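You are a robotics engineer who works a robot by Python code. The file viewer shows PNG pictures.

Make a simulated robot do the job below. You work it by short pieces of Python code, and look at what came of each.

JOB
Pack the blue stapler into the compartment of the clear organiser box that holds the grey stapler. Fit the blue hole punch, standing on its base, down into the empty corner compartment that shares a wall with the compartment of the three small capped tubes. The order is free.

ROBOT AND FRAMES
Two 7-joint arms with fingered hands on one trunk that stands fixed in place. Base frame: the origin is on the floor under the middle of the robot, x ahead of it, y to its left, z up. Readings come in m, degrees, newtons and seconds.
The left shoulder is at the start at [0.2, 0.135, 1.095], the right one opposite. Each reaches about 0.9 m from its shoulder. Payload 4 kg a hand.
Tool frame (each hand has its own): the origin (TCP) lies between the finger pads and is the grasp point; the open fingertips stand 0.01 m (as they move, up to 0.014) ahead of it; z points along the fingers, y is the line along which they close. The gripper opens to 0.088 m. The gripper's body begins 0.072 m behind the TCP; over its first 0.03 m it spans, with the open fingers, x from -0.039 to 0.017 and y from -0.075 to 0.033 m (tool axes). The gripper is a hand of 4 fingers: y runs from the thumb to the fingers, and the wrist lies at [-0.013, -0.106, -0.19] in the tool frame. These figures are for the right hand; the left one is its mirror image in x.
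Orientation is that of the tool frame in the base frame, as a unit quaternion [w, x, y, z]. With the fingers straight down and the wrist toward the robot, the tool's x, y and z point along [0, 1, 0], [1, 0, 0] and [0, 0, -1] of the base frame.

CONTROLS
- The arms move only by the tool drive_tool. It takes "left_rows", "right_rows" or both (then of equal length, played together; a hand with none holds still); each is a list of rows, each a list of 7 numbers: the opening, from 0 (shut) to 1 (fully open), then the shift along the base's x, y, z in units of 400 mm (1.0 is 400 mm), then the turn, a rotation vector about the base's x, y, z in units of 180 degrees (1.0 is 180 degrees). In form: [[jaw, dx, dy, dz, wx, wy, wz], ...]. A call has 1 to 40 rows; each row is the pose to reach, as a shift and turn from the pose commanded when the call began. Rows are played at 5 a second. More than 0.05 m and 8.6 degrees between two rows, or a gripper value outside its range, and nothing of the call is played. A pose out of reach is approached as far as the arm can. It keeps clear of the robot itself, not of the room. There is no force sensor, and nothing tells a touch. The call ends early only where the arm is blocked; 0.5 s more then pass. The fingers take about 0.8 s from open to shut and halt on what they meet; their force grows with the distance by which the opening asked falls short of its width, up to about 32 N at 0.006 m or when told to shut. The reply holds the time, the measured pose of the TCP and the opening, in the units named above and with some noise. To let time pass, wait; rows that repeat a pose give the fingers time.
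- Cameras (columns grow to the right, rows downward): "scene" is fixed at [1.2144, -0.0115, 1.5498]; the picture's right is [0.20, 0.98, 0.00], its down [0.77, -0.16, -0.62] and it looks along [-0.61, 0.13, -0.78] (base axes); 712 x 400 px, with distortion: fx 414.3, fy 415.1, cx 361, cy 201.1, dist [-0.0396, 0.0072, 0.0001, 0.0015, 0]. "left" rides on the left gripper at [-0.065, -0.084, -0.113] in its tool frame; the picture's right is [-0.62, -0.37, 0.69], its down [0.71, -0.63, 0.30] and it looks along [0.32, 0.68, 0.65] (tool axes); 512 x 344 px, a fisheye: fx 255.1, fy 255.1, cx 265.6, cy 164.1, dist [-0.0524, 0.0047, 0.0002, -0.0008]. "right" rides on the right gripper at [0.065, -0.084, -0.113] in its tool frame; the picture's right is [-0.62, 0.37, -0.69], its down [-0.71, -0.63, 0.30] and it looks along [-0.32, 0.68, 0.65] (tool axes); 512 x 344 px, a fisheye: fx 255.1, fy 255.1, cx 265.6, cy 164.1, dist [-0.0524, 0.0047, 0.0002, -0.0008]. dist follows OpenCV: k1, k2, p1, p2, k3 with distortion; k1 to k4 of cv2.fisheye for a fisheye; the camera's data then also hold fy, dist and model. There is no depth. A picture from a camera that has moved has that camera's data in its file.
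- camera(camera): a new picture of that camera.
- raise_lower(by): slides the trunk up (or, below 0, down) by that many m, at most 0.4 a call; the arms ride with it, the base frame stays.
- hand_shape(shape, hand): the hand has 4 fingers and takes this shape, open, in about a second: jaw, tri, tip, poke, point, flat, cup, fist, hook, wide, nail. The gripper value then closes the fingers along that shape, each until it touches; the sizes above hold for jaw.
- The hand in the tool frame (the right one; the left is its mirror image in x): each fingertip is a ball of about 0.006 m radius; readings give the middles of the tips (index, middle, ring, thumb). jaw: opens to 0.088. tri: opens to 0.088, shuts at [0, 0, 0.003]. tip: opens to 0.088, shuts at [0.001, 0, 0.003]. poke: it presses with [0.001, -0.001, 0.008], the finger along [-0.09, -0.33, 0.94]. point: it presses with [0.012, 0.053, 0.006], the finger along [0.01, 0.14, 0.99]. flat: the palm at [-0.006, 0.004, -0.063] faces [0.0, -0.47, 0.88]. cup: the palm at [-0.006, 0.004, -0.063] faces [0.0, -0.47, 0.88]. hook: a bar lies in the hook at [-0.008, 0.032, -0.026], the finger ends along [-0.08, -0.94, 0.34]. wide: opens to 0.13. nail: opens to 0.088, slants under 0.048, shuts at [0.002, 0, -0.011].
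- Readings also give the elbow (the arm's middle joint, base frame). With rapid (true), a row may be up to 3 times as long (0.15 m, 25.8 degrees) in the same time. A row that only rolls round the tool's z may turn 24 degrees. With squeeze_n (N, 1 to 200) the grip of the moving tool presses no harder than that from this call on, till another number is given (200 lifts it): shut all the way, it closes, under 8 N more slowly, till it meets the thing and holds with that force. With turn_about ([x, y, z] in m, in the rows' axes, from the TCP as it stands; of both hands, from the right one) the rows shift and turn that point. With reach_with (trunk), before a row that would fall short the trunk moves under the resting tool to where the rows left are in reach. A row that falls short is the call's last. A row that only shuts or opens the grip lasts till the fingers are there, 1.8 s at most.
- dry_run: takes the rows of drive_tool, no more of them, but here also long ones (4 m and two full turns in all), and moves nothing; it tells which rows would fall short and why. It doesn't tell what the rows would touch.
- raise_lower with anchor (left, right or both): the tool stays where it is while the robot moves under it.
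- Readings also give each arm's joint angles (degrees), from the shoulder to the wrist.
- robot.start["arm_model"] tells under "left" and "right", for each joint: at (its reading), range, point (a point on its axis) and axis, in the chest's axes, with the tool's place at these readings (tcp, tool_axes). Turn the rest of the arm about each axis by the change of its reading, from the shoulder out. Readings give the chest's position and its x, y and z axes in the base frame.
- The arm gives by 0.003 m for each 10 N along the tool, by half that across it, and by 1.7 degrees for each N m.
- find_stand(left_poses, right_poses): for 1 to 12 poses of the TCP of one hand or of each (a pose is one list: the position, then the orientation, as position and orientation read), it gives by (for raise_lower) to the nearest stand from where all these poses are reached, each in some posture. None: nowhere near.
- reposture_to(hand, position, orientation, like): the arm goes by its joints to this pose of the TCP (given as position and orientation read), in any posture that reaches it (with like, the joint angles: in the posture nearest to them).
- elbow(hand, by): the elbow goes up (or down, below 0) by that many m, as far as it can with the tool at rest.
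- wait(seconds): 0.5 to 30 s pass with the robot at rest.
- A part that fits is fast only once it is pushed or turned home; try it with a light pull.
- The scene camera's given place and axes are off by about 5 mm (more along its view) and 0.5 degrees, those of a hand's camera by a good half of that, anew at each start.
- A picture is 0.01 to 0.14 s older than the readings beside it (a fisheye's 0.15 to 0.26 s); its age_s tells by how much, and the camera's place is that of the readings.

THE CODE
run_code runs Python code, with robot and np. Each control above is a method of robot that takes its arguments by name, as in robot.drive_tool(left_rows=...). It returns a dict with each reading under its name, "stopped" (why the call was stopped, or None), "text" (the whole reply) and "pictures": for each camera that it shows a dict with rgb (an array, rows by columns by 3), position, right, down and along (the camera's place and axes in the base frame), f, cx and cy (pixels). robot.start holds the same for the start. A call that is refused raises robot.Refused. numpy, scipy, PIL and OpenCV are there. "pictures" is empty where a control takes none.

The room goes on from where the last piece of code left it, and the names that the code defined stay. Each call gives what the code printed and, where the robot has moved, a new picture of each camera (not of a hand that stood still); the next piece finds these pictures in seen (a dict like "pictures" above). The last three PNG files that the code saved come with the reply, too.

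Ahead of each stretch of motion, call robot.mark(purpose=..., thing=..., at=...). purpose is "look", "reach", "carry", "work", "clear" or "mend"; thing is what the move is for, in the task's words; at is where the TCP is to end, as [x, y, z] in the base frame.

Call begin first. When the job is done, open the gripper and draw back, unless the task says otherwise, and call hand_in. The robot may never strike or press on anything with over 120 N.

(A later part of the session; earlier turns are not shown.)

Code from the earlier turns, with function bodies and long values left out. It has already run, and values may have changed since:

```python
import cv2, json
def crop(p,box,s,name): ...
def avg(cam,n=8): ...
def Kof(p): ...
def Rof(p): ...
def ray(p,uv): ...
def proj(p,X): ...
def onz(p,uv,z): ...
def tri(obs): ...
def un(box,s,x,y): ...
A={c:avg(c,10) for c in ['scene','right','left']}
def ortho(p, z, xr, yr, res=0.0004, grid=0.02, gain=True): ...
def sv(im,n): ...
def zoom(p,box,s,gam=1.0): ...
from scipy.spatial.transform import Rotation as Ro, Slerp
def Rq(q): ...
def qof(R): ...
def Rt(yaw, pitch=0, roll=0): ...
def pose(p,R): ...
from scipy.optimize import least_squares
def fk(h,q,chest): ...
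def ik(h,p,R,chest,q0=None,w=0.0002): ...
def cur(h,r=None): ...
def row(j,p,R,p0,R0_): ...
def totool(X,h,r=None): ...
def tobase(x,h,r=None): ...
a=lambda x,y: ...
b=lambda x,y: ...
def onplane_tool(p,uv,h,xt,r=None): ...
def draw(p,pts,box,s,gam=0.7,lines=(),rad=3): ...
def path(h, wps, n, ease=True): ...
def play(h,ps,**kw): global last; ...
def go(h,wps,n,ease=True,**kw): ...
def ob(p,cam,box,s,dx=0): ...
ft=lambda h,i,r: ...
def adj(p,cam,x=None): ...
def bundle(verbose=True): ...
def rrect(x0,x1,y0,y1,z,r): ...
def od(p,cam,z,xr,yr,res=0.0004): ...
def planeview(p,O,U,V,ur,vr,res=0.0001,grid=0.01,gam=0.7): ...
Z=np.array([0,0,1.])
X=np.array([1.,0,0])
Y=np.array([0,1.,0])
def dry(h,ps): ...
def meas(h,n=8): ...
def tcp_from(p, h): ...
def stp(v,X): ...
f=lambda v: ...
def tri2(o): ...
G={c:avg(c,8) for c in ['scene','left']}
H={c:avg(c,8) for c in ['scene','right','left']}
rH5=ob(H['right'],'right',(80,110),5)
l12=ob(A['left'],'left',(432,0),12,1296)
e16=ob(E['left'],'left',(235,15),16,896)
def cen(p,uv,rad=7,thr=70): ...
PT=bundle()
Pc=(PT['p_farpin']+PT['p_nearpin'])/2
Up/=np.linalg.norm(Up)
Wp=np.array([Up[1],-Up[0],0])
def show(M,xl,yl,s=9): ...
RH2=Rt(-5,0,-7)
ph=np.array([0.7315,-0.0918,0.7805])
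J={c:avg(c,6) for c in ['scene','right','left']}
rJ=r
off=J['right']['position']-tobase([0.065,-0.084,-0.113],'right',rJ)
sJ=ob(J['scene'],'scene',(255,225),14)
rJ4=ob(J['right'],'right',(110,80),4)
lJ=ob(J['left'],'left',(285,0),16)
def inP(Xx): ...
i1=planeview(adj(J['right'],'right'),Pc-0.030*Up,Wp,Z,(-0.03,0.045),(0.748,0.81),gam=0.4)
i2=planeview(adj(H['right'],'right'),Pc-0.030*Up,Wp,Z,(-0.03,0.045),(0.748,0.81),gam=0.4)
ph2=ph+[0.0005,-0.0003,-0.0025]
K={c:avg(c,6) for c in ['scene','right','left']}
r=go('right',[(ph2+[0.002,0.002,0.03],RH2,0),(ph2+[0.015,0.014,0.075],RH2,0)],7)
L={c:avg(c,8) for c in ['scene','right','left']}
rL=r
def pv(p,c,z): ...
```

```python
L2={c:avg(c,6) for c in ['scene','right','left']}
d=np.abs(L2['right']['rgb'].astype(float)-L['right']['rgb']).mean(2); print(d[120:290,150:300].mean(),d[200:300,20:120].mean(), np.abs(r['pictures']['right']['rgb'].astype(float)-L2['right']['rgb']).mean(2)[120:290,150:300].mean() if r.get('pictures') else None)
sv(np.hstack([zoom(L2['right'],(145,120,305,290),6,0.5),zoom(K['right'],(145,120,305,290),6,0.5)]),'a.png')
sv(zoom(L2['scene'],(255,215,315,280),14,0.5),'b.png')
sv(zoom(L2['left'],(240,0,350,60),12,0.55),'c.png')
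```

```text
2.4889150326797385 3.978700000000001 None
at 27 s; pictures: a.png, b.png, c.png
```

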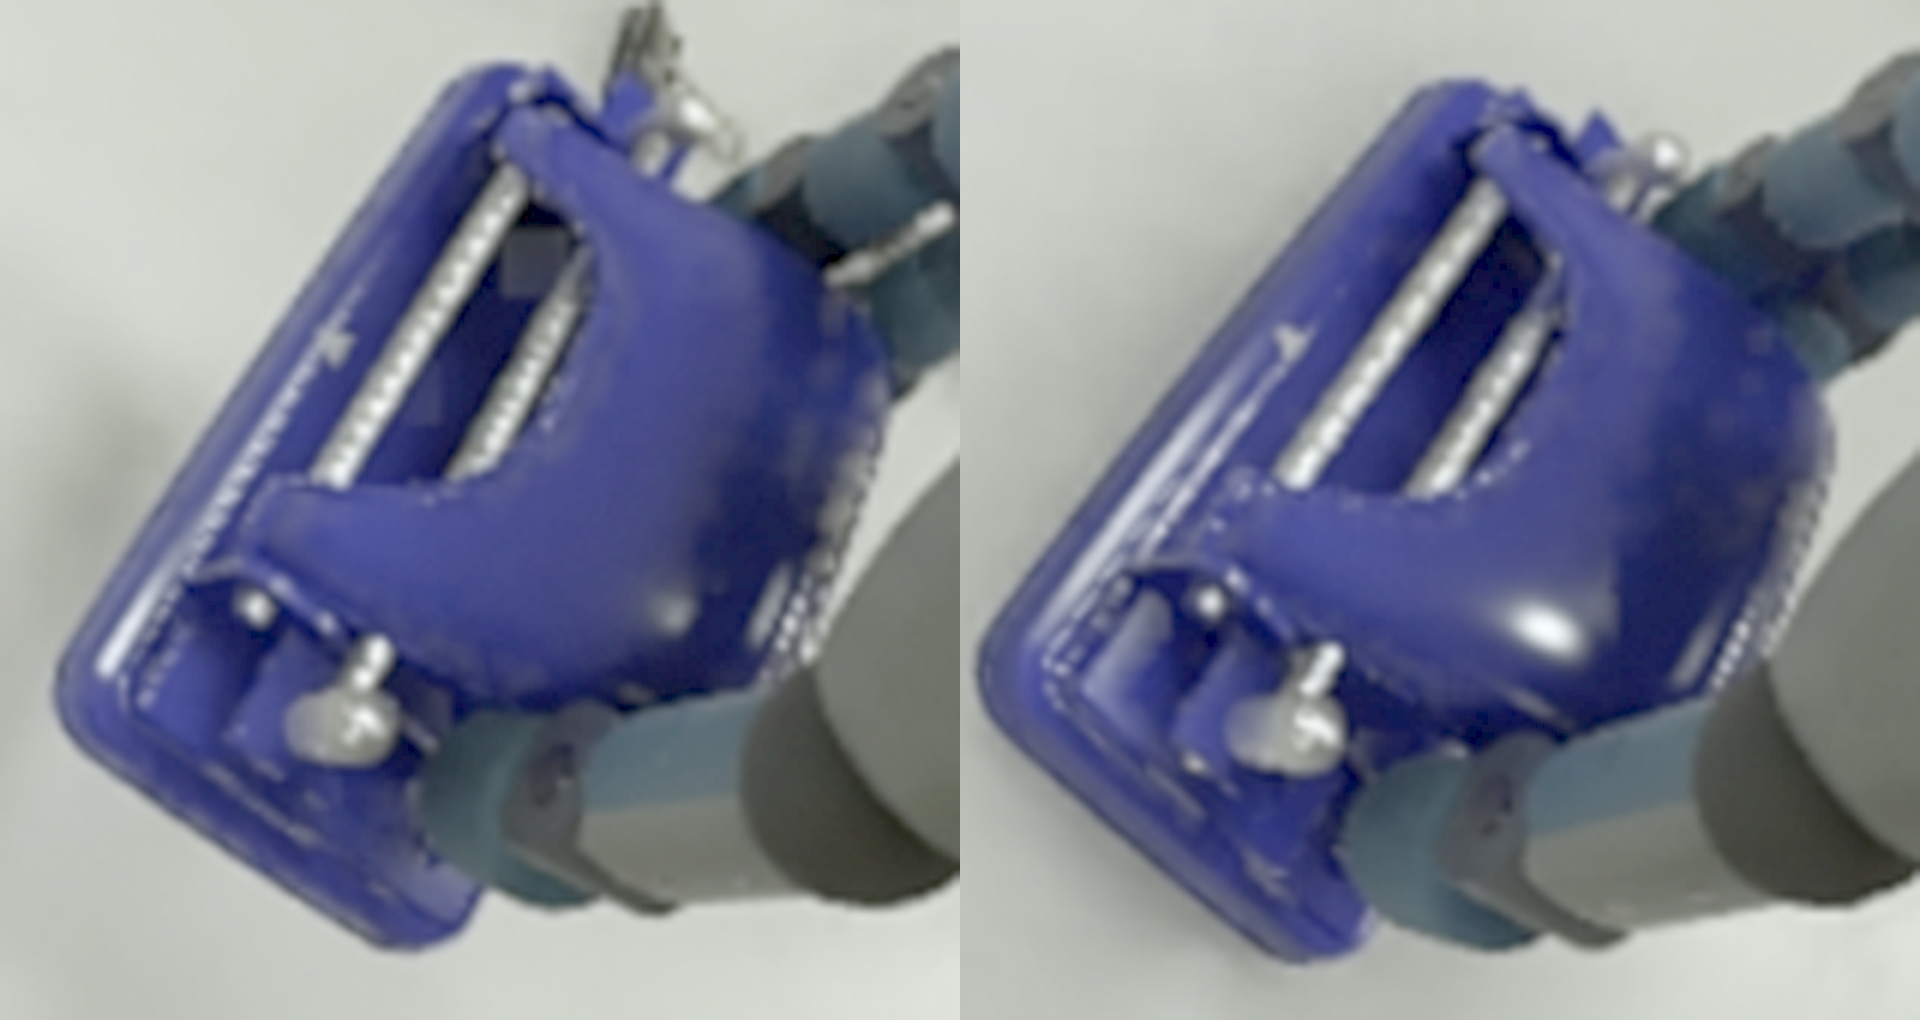

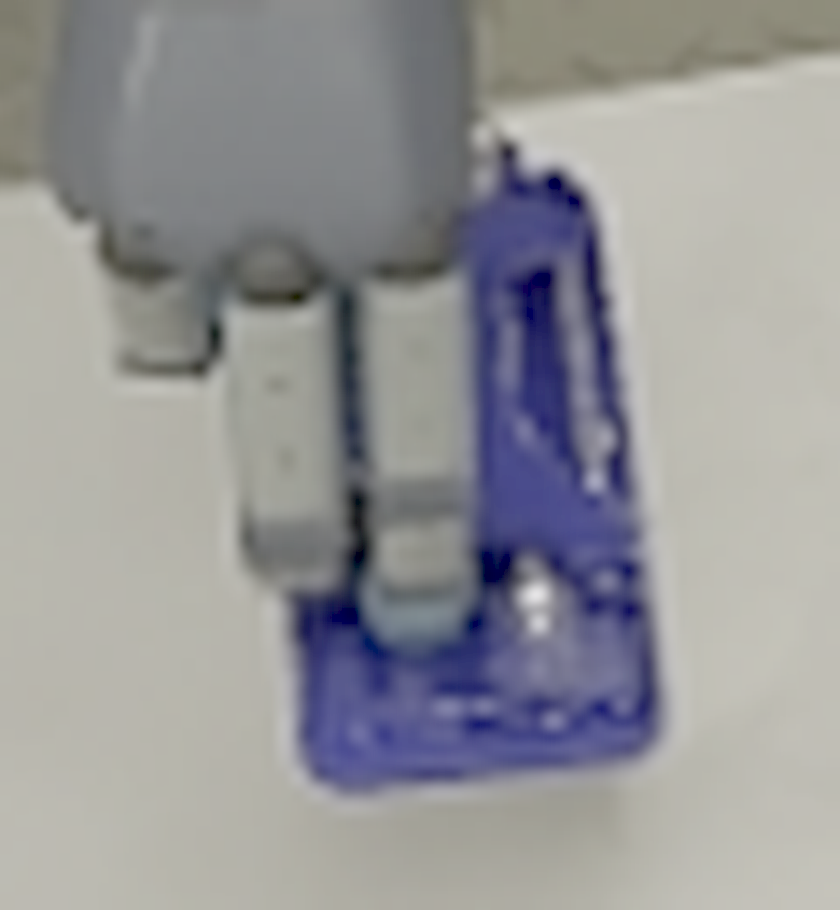

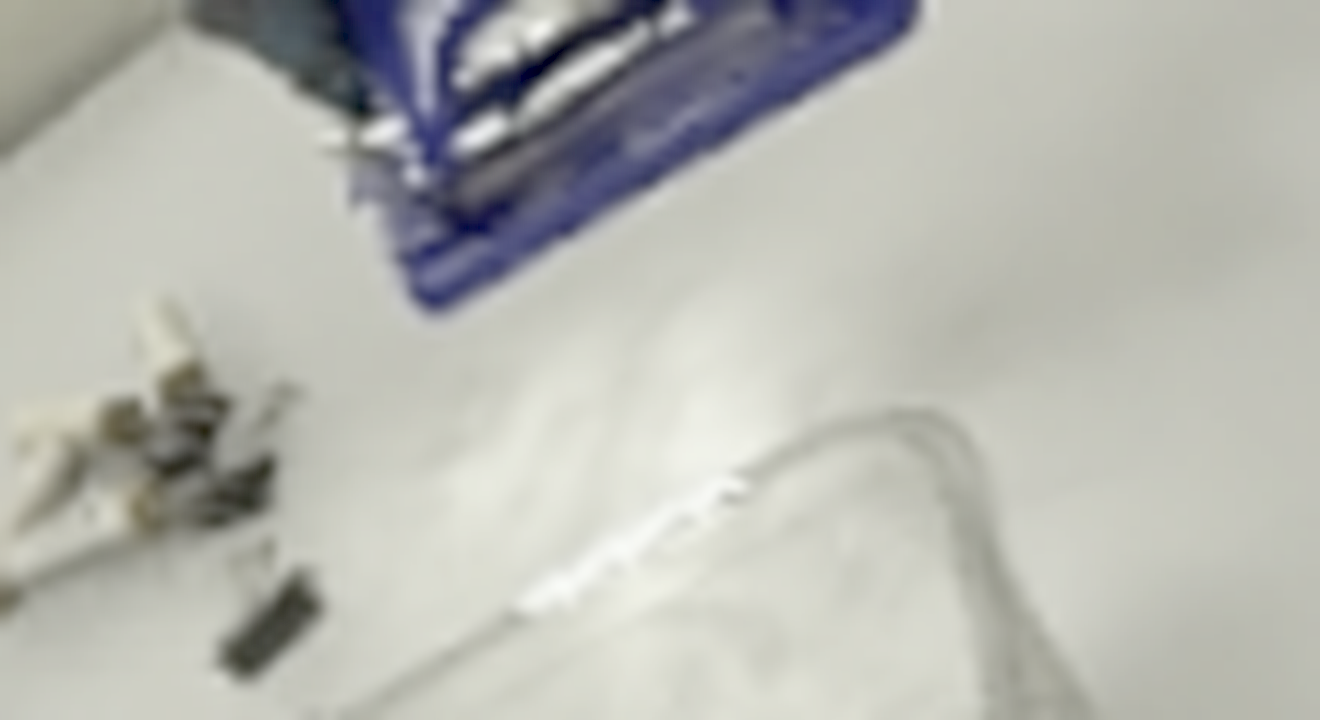

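```python
def base_pts(a,b,w0,h0,h1,r,inset=0.0):
    P=[]
    for z,ins in [(h0,0.001),(h0+0.002,0),(h1-0.002,0),(h1,0.002)]:
        P+=rrect(-a+ins,a-ins,w0-b+ins,w0+b-ins,z,r)[:-1]
    return np.array(P)
def bluemask(p):
    im=p['rgb'].astype(float); return np.clip((im[...,2]-im[...,1]+6)/16,0,1)*(im[...,1]<125)
Mp=np.array([Up,Wp,Z]).T   # punch frame (u,w,z), left-handed but only used as a map
def edge_pts(p,c,X0,box):
    pass
def hull_dist(p,P3,uv):
    h=cv2.convexHull(proj(p,P3).astype(np.float32))
    return np.array([cv2.pointPolygonTest(h,(float(u),float(v)),True) for u,v in uv])
def contour(p,poly):
    # sub-pixel outline of the dark punch inside a polygon region
    s=4; g=cv2.resize(p['rgb'][...,1],None,fx=s,fy=s,interpolation=cv2.INTER_CUBIC)
    m=np.zeros(g.shape,np.uint8); cv2.fillPoly(m,[np.round((np.array(poly)+.5)*s-.5).astype(np.int32)],1)
    bg=np.percentile(g[m>0],85); fg=np.percentile(g[m>0],10); t=(bg+fg)/2
    cs,_=cv2.findContours((g<t).astype(np.uint8),cv2.RETR_EXTERNAL,cv2.CHAIN_APPROX_NONE)
    pts=np.vstack([c.reshape(-1,2) for c in cs]); pts=pts[m[pts[:,1],pts[:,0]]>0]
    return ((pts+.5)/s-.5)[::4]
def poly(box,s,pts,dx=0): return [un(box,s,x-dx,y) for x,y in pts]
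rest=[(A['scene'],'scene',poly((260,232),12,[(120,470),(220,470),(220,560),(400,540),(400,200),(500,200),(500,660),(120,660)])),
      (H['right'],'right',poly((80,110),5,[(530,190),(560,260),(260,600),(410,760),(430,850),(330,830),(160,610)])),
      (J['right'],'right',poly((110,80),4,[(440,190),(470,260),(190,600),(350,760),(330,830),(100,620)])),
      (A['right'],'right',poly((102,113),12,[(620,340),(700,400),(840,570),(880,560),(900,640),(810,670),(600,430)],600)),
      (G['left'],'left',poly((292,0),16,[(480,440),(740,320),(760,250),(850,250),(850,370),(500,530)])),
      (A['left'],'left',poly((432,0),12,[(1350,130),(1430,150),(1750,310),(1810,240),(1900,250),(1770,410),(1360,200)],1296))]
rest=[(adj(p,c),contour(p,pl)) for p,c,pl in rest]
def f0(v): 
    P=base_pts(v[0],v[1],v[2],v[3],v[4],0.007); P[:,0]+=v[5]; P3=P@Mp.T+Pc
    return np.concatenate([hull_dist(p,P3,uv)*np.sqrt(20/len(uv)) for p,uv in rest]+[[(v[3]-0.754)*1000,(v[4]-0.763)*500]])
r0=least_squares(f0,[0.049,0.025,0.007,0.754,0.763,0],x_scale=0.001,diff_step=1e-3,loss='soft_l1'); print(r0.x,np.sqrt(np.mean(r0.fun**2)),[len(u) for p,u in rest])
BP=base_pts(*r0.x[:5],0.007); BP[:,0]+=r0.x[5]; B3=BP@Mp.T+Pc
now=[(L2['scene'],'scene',poly((255,215),14,[(250,640),(350,640),(350,730),(600,700),(580,560),(700,560),(720,830),(250,850)])),
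     (L2['right'],'right',poly((145,120),6,[(450,40),(490,110),(110,690),(410,900),(440,990),(330,980),(10,720)])),
     (L2['left'],'left',poly((240,0),12,[(370,290),(440,260),(860,20),(960,20),(940,70),(430,360)]))]
now=[(adj(p,c),contour(p,pl)) for p,c,pl in now]
rL6=ob(L2['right'],'right',(145,120),6); sL=ob(L2['scene'],'scene',(255,215),14); lL=ob(L2['left'],'left',(240,0),12)
PT['p_dot']=tri2([rH5(340,577),rJ4(297,563),l12(1690,232),e16(1525,195)])[0]; print(inP(PT['p_dot']))
o=[('p_nearpin',rL6(358,728)),('p_farpin',rL6(693,115)),('p_farpin',sL(535,597)),('p_farpin',lL(338,140)),('p_nearpin',sL(488,135)),('p_rod_near',rL6(328,478)),('p_rod_far',rL6(517,172)),('p_dot',rL6(257,607))]
Cp=Pc+r0.x[2]*Wp+r0.x[5]*Up+[0,0,r0.x[3]]
def mv(v,P): return Ro.from_rotvec(v[3:]).apply(np.array(P)-Cp)+Cp+v[:3]
def f1(v): return np.concatenate([hull_dist(p,mv(v,B3),uv)*np.sqrt(20/len(uv)) for p,uv in now]+[0.7*(proj(adj(p,c),mv(v,PT[k]))-uv) for k,(p,c,uv) in o])
r1=least_squares(f1,[0.014,0.018,0.073,0.01,0.01,0.1],x_scale=[.001]*3+[.02]*3,diff_step=1e-3,loss='soft_l1'); v1=r1.x
print('base centre',mv(v1,Cp),'rot',np.degrees(v1[3:]),np.sqrt(np.mean(r1.fun**2)),r1.fun[-16:].round(1))
Rp=Ro.from_rotvec(v1[3:]); print('U',Rp.apply(Up),'up',Rp.apply(Z))
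offL=L['right']['position']-tobase([0.065,-0.084,-0.113],'right',rL); pL=cur('right',rL)[0]+offL; print('tcp',pL)
for x in tobase(rL['right_fingertips'],'right',rL)+offL: print('tip in punch',inP(Rp.inv().apply(x-Cp-v1[:3])+Cp))
ol=lambda v:[mv(v,B3[i*20:(i+1)*20][list(range(20))+[0]]) for i in (0,2)]
sv(np.hstack([draw(adj(L2['right'],'right'),mv(v1,[PT[k] for k in ['p_nearpin','p_farpin','p_dot']]),(145,120,305,290),6,0.5,ol(v1)),draw(adj(L2['scene'],'scene'),[],(255,215,315,283),15,0.5,ol(v1))]),'a.png')
```

```text
[0.0524 0.026  0.005  0.7552 0.7623 0.0006] 0.6677348943985857 [65, 134, 157, 48, 26, 45]
[-0.0353 -0.0112  0.7752]
base centre [ 0.7515 -0.0637  0.8308] rot [-10.7207  -0.2473   4.3927] 0.3401719495670359 [-0.4 -0.5  0.1  0.3 -0.   0.1 -0.9  0.5 -0.1 -0.3  0.7 -0.1  0.7  1.2 -0.9  0.4]
U [ 0.9999 -0.0092  0.0134] up [-0.0114  0.1857  0.9825]
tcp [ 0.7469 -0.0781  0.8564]
tip in punch [0.0313 0.0176 0.775 ]
tip in punch [0.0169 0.0336 0.7749]
tip in punch [-0.008   0.0483  0.8311]
tip in punch [-0.0358  0.0217  0.7758]
at 27 s; pictures: a.png
```

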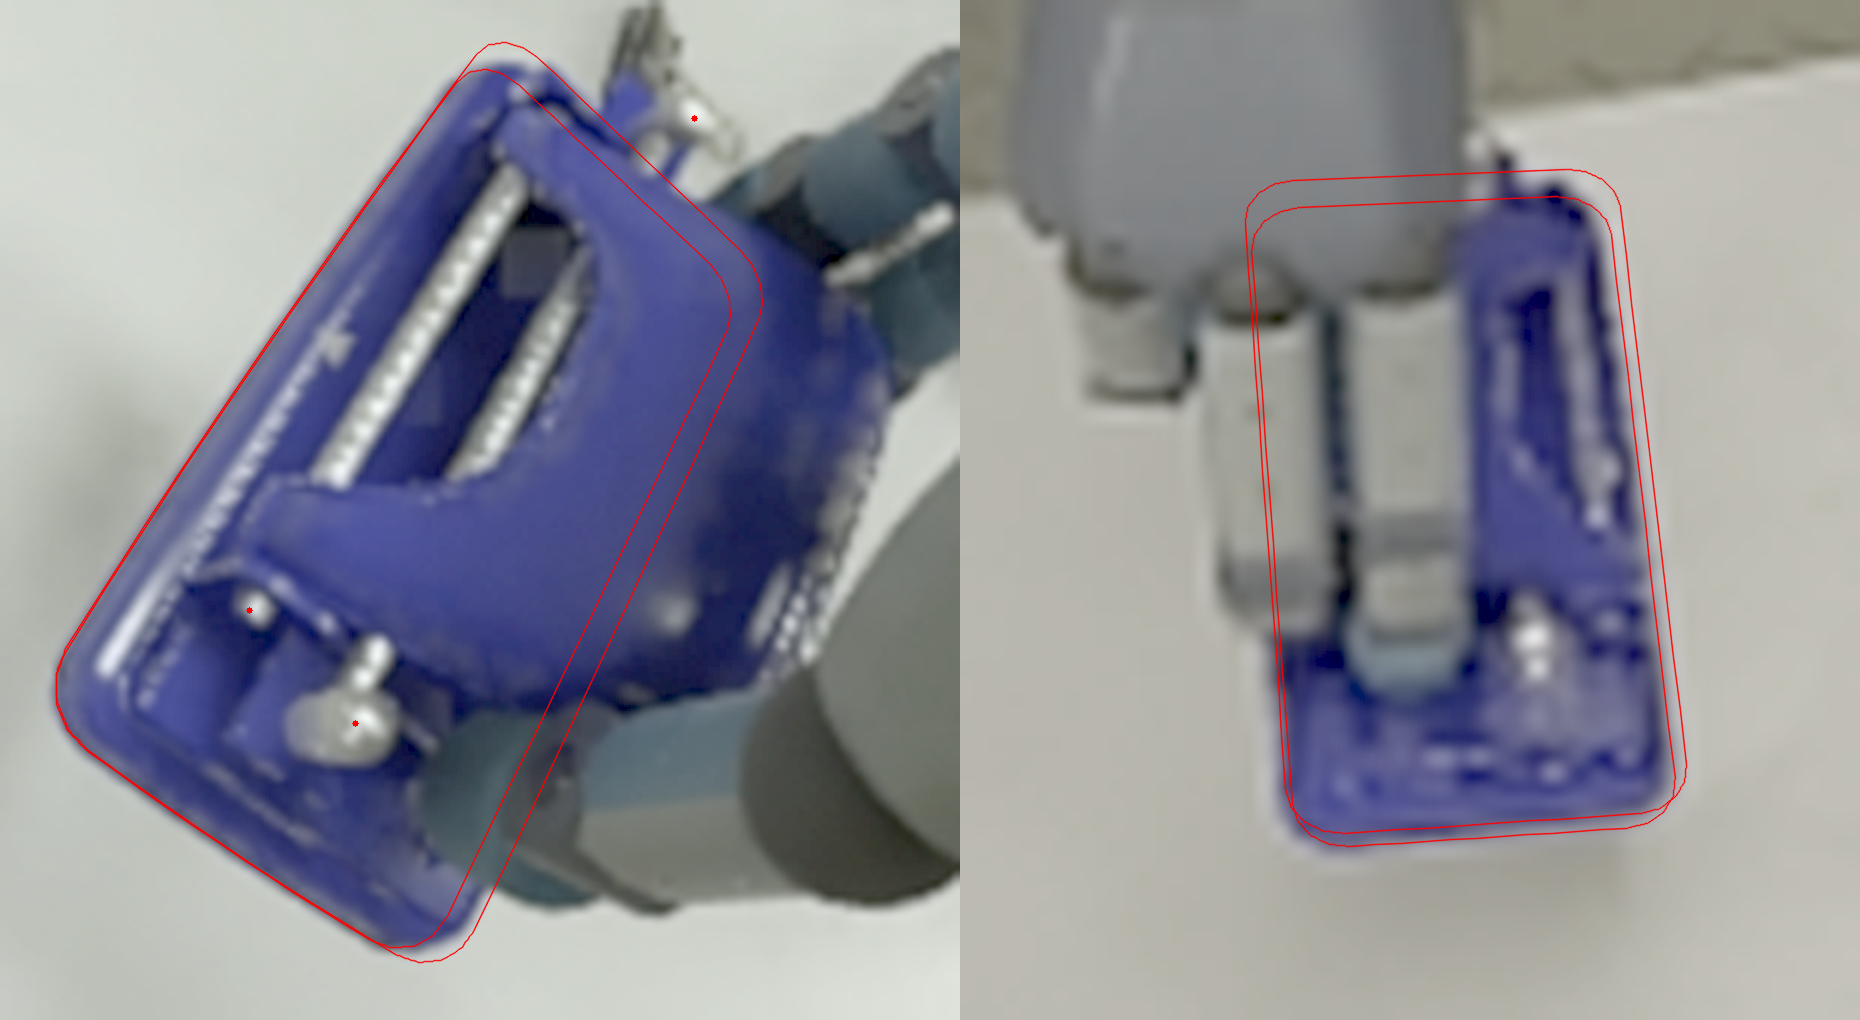

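```python
RQ=Ro.from_rotvec(np.radians([9,0.6,0]))*RH2; print(RQ.as_matrix())
pq=np.array([0.8975,0.072,0.778])
ps=path('right',[(np.array([0.82,0.0,0.862]),Ro.from_rotvec(np.radians([5,0.3,0]))*RH2,0),(pq+[0.001,0,0.066],RQ,0)],14)
dry('right',ps+[(pq,RQ)])
r=play('right',ps)
N={c:avg(c,8) for c in ['scene','right','left']}; rN=r
sv(zoom(N['right'],(60,60,340,330),4,0.6),'a.png')
sv(zoom(N['scene'],(325,250,425,365),9,0.6),'b.png')
sv(zoom(N['left'],(190,20,320,150),8,0.6),'c.png')
```

```text
[[ 0.086   0.9961 -0.0211]
 [ 0.9957 -0.0853  0.0353]
 [ 0.0334 -0.024  -0.9992]]
every row is in reach
right fingertips at the last pose, as now bent (base frame): [[0.931, 0.077, 0.777], [0.917, 0.062, 0.777], [0.892, 0.049, 0.834], [0.865, 0.075, 0.778]]
stopped None t 30.2 pos [0.8969 0.072  0.8463] err [-0.0016  0.      0.0023] ang [-0.02  0.17 -0.03] w 0.0452
 tips [[0.0069, 0.0353, 0.0034], [-0.008, 0.0217, 0.002], [-0.0211, -0.0032, -0.0549], [0.0012, -0.0316, 0.0016]] q [-8.6, 69.0, 21.1, 59.4, 116.9, -30.4, -114.1] chest [0.2014, 0.0004, 1.0947]
at 30 s; pictures: scene, right, a.png, b.png, c.png
```

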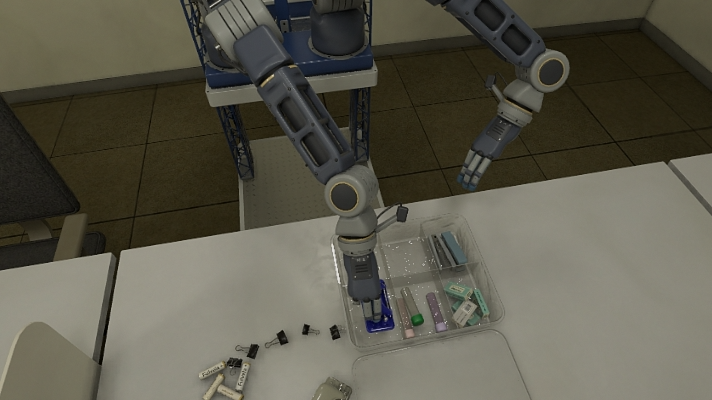

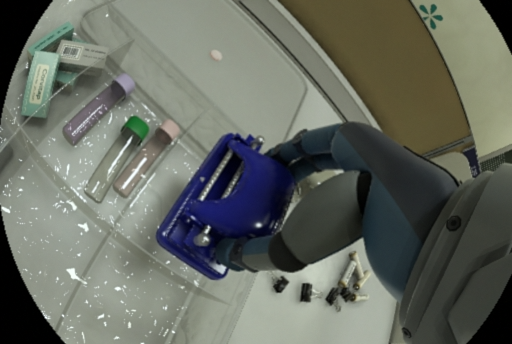

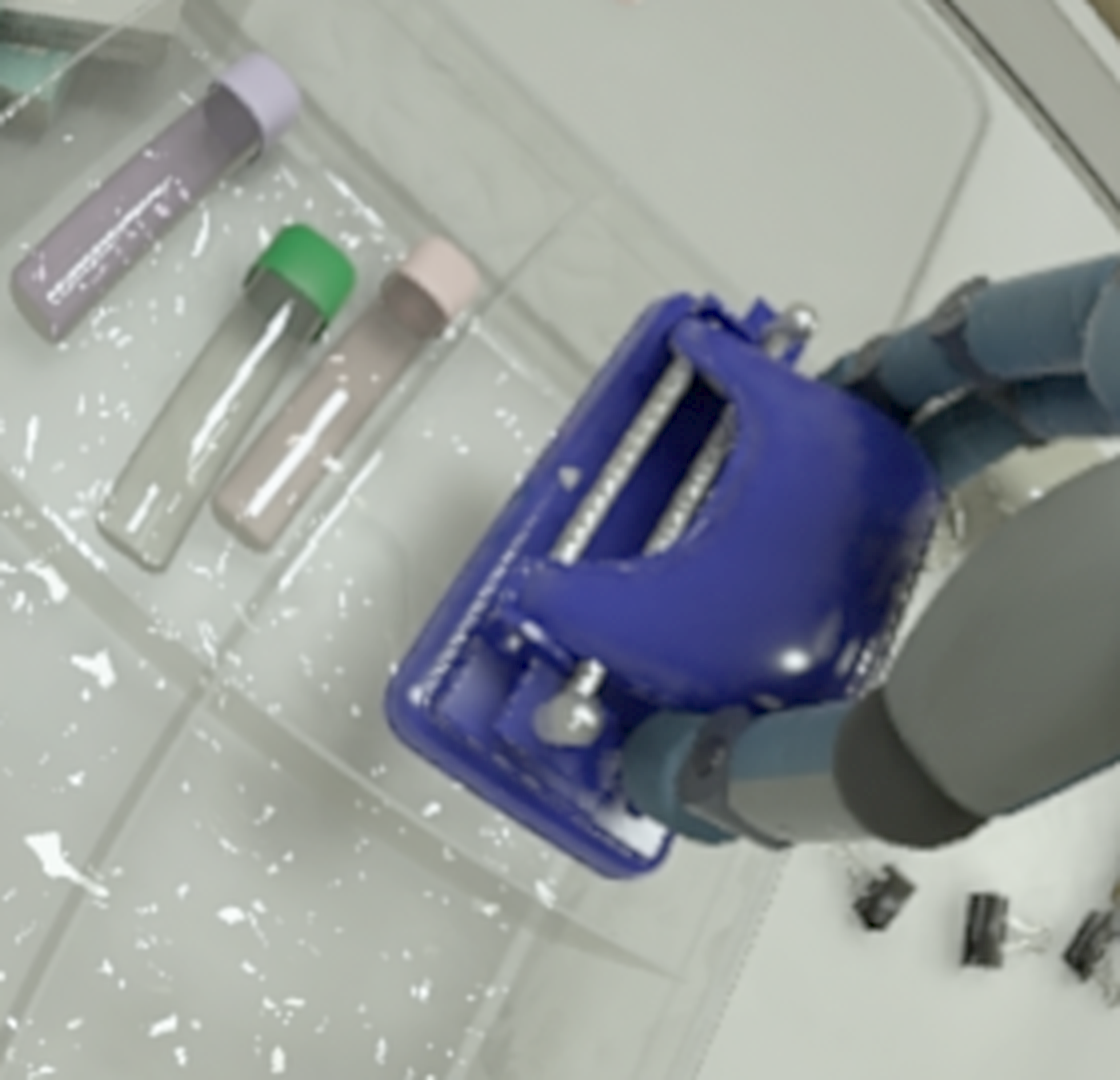

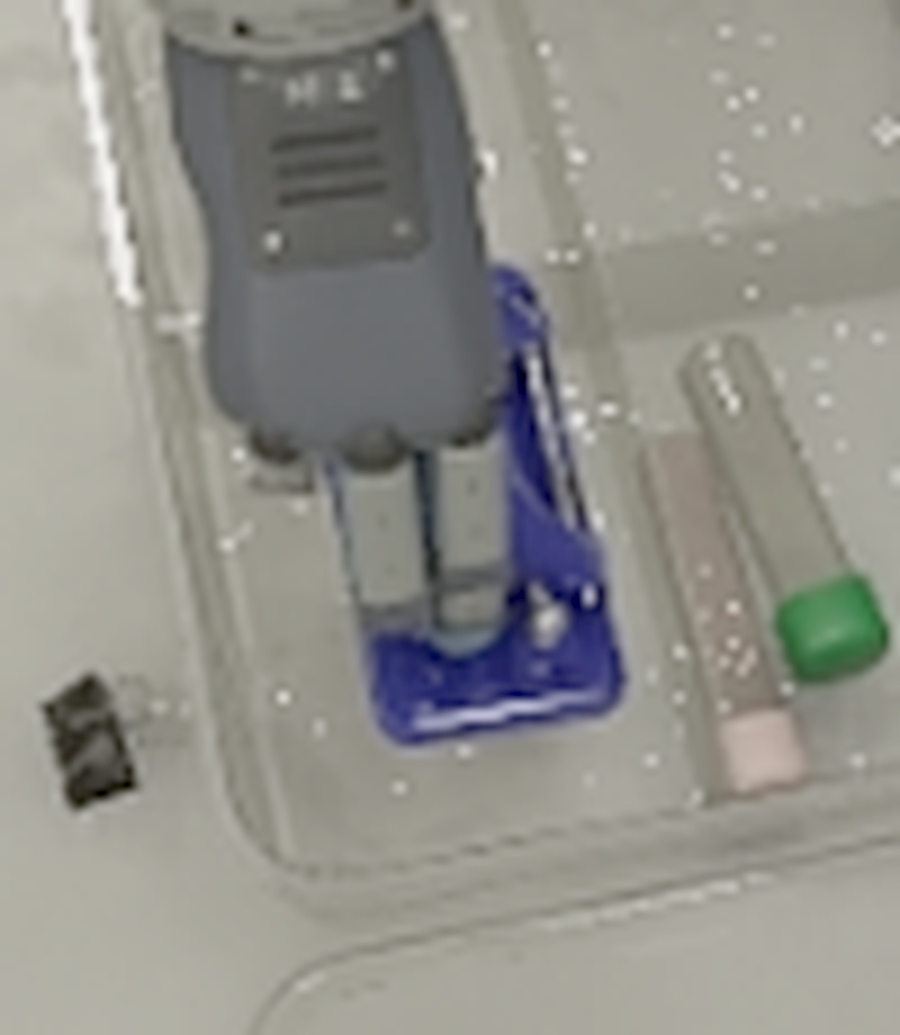

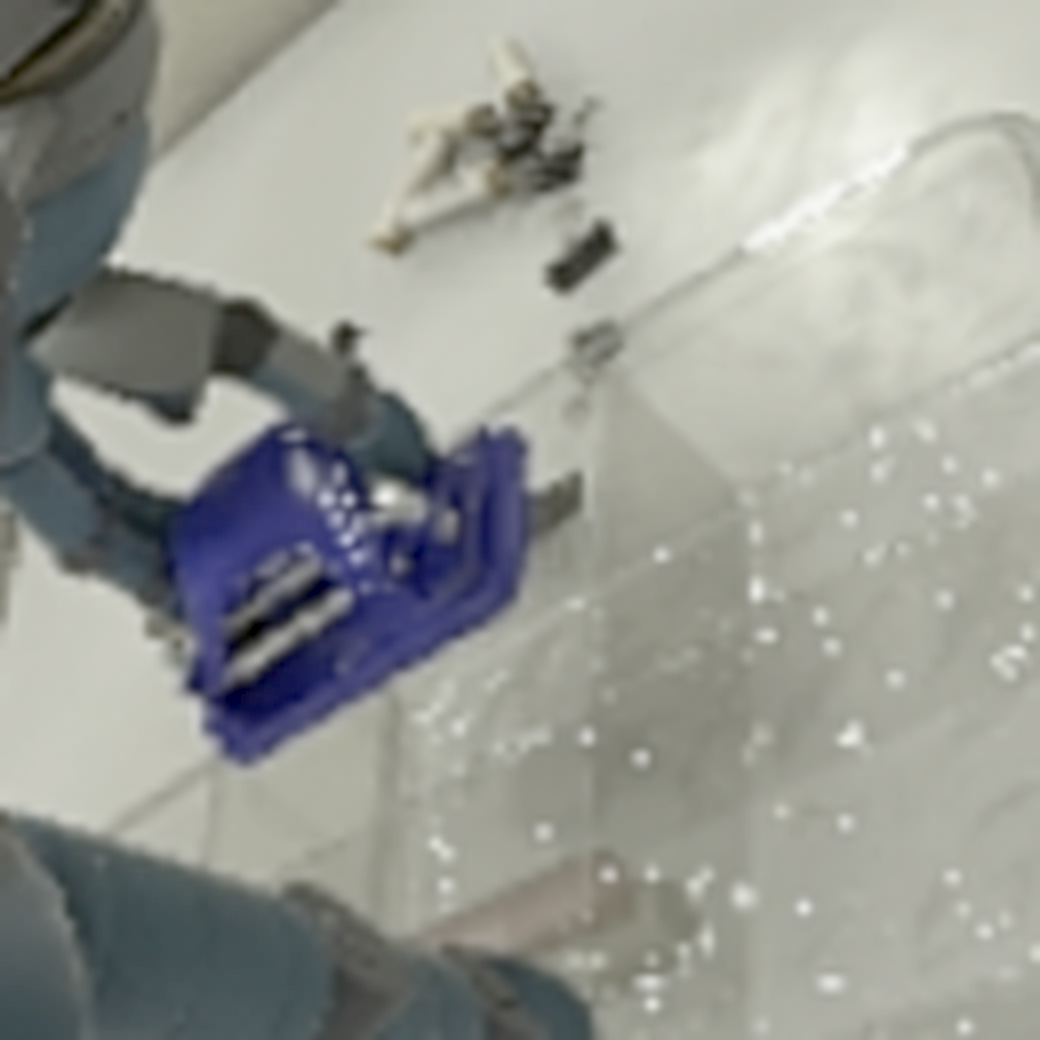

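```python
rN4=ob(N['right'],'right',(60,60),4); sN=ob(N['scene'],'scene',(325,250),9); lN=ob(N['left'],'left',(190,20),8)
now=[(N['scene'],'scene',poly((325,250),9,[(330,670),(410,670),(410,700),(590,670),(580,570),(640,560),(670,750),(360,790)])),
     (N['right'],'right',poly((60,60),4,[(640,270),(680,330),(430,700),(620,840),(600,910),(340,730)])),
     (N['left'],'left',poly((190,20),8,[(230,730),(480,580),(490,545),(550,550),(550,630),(240,810)]))]
now=[(adj(p,c),contour(p,pl)) for p,c,pl in now]
o=[('p_nearpin',rN4(578,716)),('p_farpin',rN4(800,322)),('p_farpin',sN(545,620)),('p_farpin',lN(160,625)),('p_nearpin',lN(390,495)),('p_rod_near',rN4(562,558)),('p_rod_far',rN4(683,365)),('p_dot',rN4(516,640)),('p_dot',lN(398,562))]
r2=least_squares(f1,[0.168,0.165,0.068,0.01,0.01,0.08],x_scale=[.001]*3+[.02]*3,diff_step=1e-3,loss='soft_l1'); v2=r2.x
print('base centre',mv(v2,Cp),'rot',np.degrees(v2[3:]),np.sqrt(np.mean(r2.fun**2)),r2.fun[-18:].round(1))
Rp=Ro.from_rotvec(v2[3:]); print('U',Rp.apply(Up),'up',Rp.apply(Z)); Q=mv(v2,B3); print(Q.min(0),Q.max(0))
offN=N['right']['position']-tobase([0.065,-0.084,-0.113],'right',rN); pN=cur('right',rN)[0]+offN; print('tcp',pN)
for nm,o_ in [('cross top',[rN4(205,685),sN(578,252),lN(590,735)]),('div right top',[rN4(682,977),sN(150,325),lN(610,375)]),('green',[rN4(302,275),sN(832,630)])]:
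    print(nm,tri2(o_))
sv(np.vstack([np.hstack([pv(N[c],c,z) for c in ['scene','right','left']]) for z in [0.807,0.757]]),'b.png')
sv(np.hstack([draw(adj(N['right'],'right'),[],(145,120,305,290),6,0.5,ol(v2)),draw(adj(N['scene'],'scene'),[],(345,272,405,340),15,0.5,ol(v2))]),'a.png')
```

```text
base centre [0.9021 0.0871 0.8257] rot [-5.7081  1.0283  3.2273] 0.6333339671343797 [ 0.5  0.5  2.2 -0.4  0.2 -0.1 -1.2  3.7 -1.8  1.8  1.2 -0.   2.6 -0.1 -0.9  1.  -1.7  1.9]
U [ 0.9994 -0.0316 -0.012 ] up [0.0151 0.0999 0.9949]
[0.8491 0.06   0.8227] [0.9551 0.1148 0.8357]
tcp [0.8981 0.0709 0.8464]
cross top (array([0.8429, 0.132 , 0.8021]), [array([3.1, 2.3]), array([2.4, 0.5]), array([ 0.9, -1.5])])
div right top (array([0.8427, 0.0313, 0.8039]), [array([0.8, 3.8]), array([0.5, 0.8]), array([-0.5,  0.6])])
green (array([0.9265, 0.1671, 0.7736]), [array([1.2, 1.7]), array([ 0.9, -0.2])])
at 30 s; pictures: b.png, a.png
```

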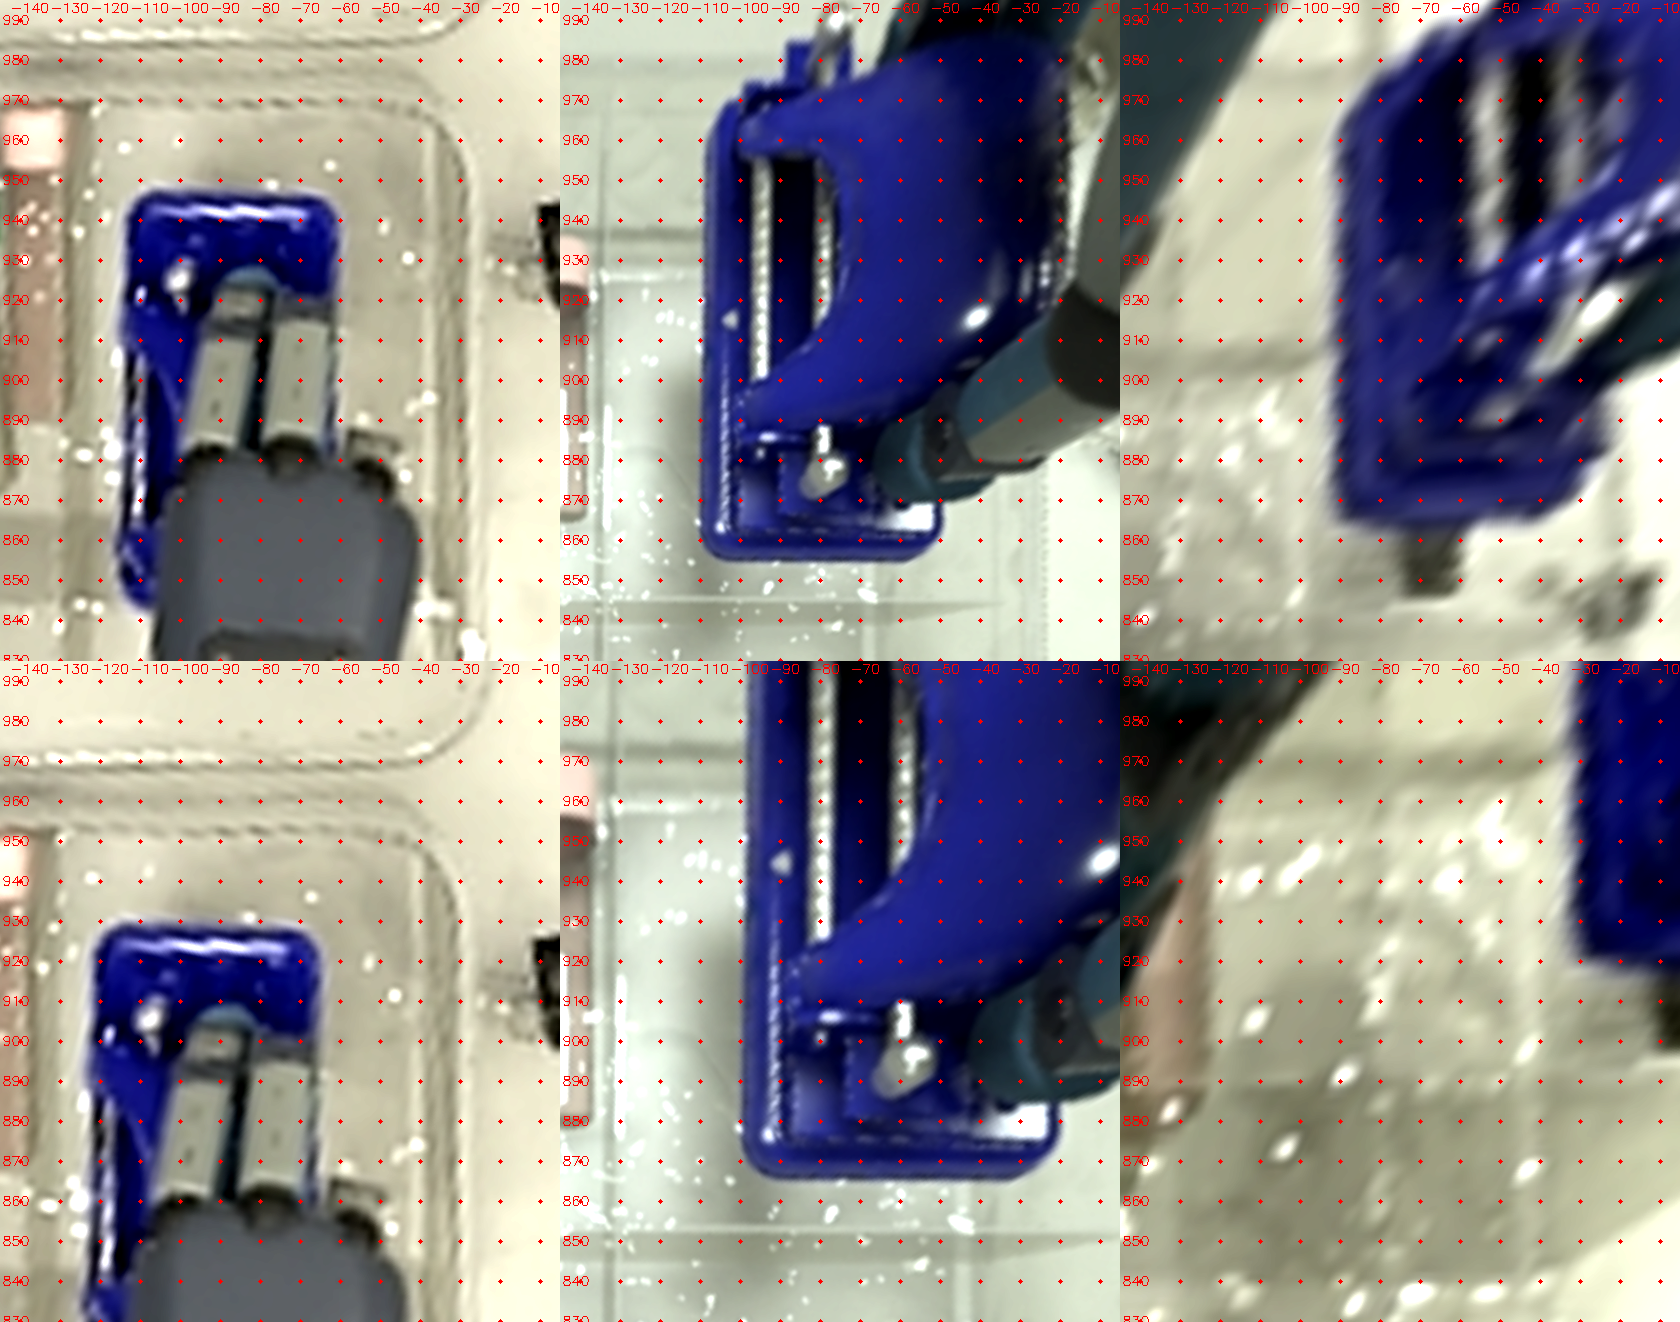

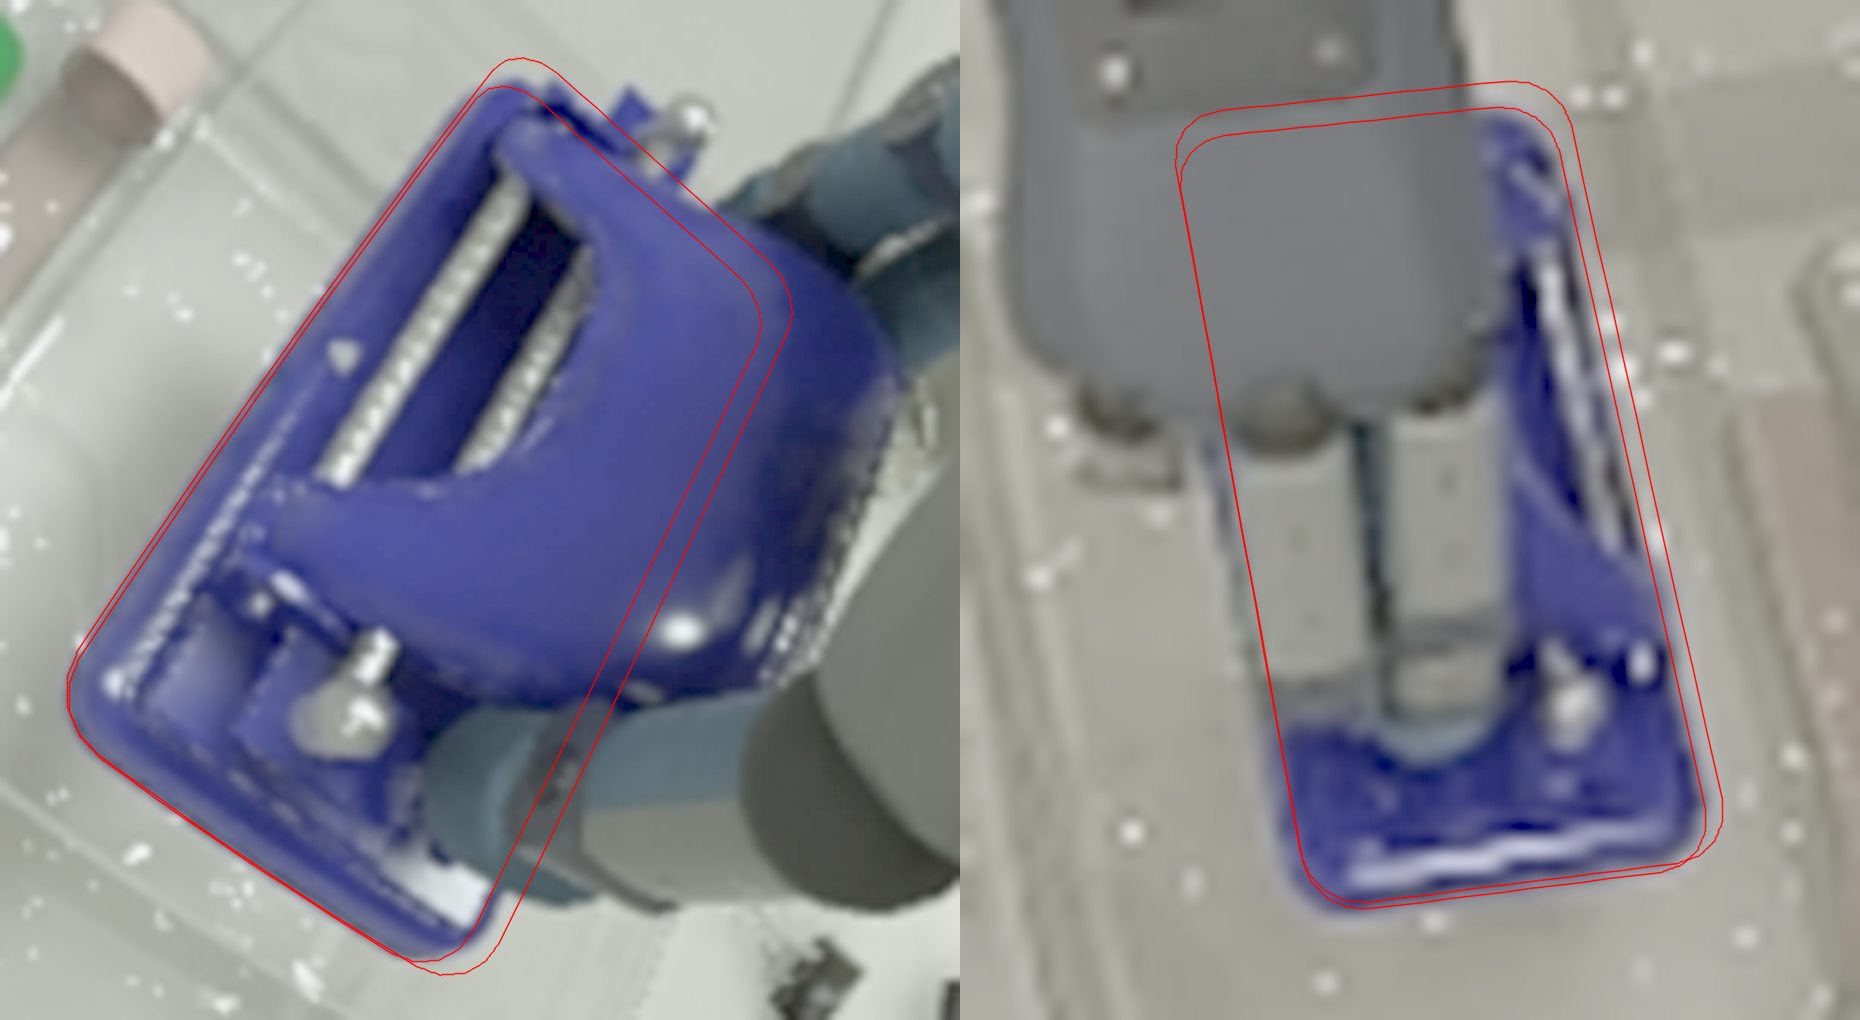

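```python
RQ2=Ro.from_rotvec(np.radians([1.5,-0.3,0.7]))*RQ
pq=np.array([0.8980,0.0735,0.7775])
ps=path('right',[(pq+[0.0005,0,0.035],RQ2,0),(pq,RQ2,0)],10)
r=play('right',ps)
O_={c:avg(c,8) for c in ['scene','right','left']}; rO=r
offO=O_['right']['position']-tobase([0.065,-0.084,-0.113],'right',rO); print(cur('right',rO)[0]+offO)
sv(zoom(O_['right'],(60,60,340,330),4,0.6),'a.png')
sv(zoom(O_['scene'],(325,250,425,365),9,0.6),'b.png')
sv(zoom(O_['left'],(190,20,320,150),8,0.6),'c.png')
```

```text
stopped None t 32.5 pos [0.8975 0.0734 0.7816] err [-0.0005 -0.0001  0.0041] ang [-0.15  0.15  0.07] w 0.0451
 tips [[0.0069, 0.0353, 0.0034], [-0.008, 0.0217, 0.002], [-0.0211, -0.0032, -0.0549], [0.0012, -0.0316, 0.0016]] q [-9.6, 75.9, 18.7, 56.5, 113.0, -24.7, -109.3] chest [0.2012, 0.0003, 1.094]
[0.8971 0.0742 0.7813]
at 33 s; pictures: scene, right, a.png, b.png, c.png
```

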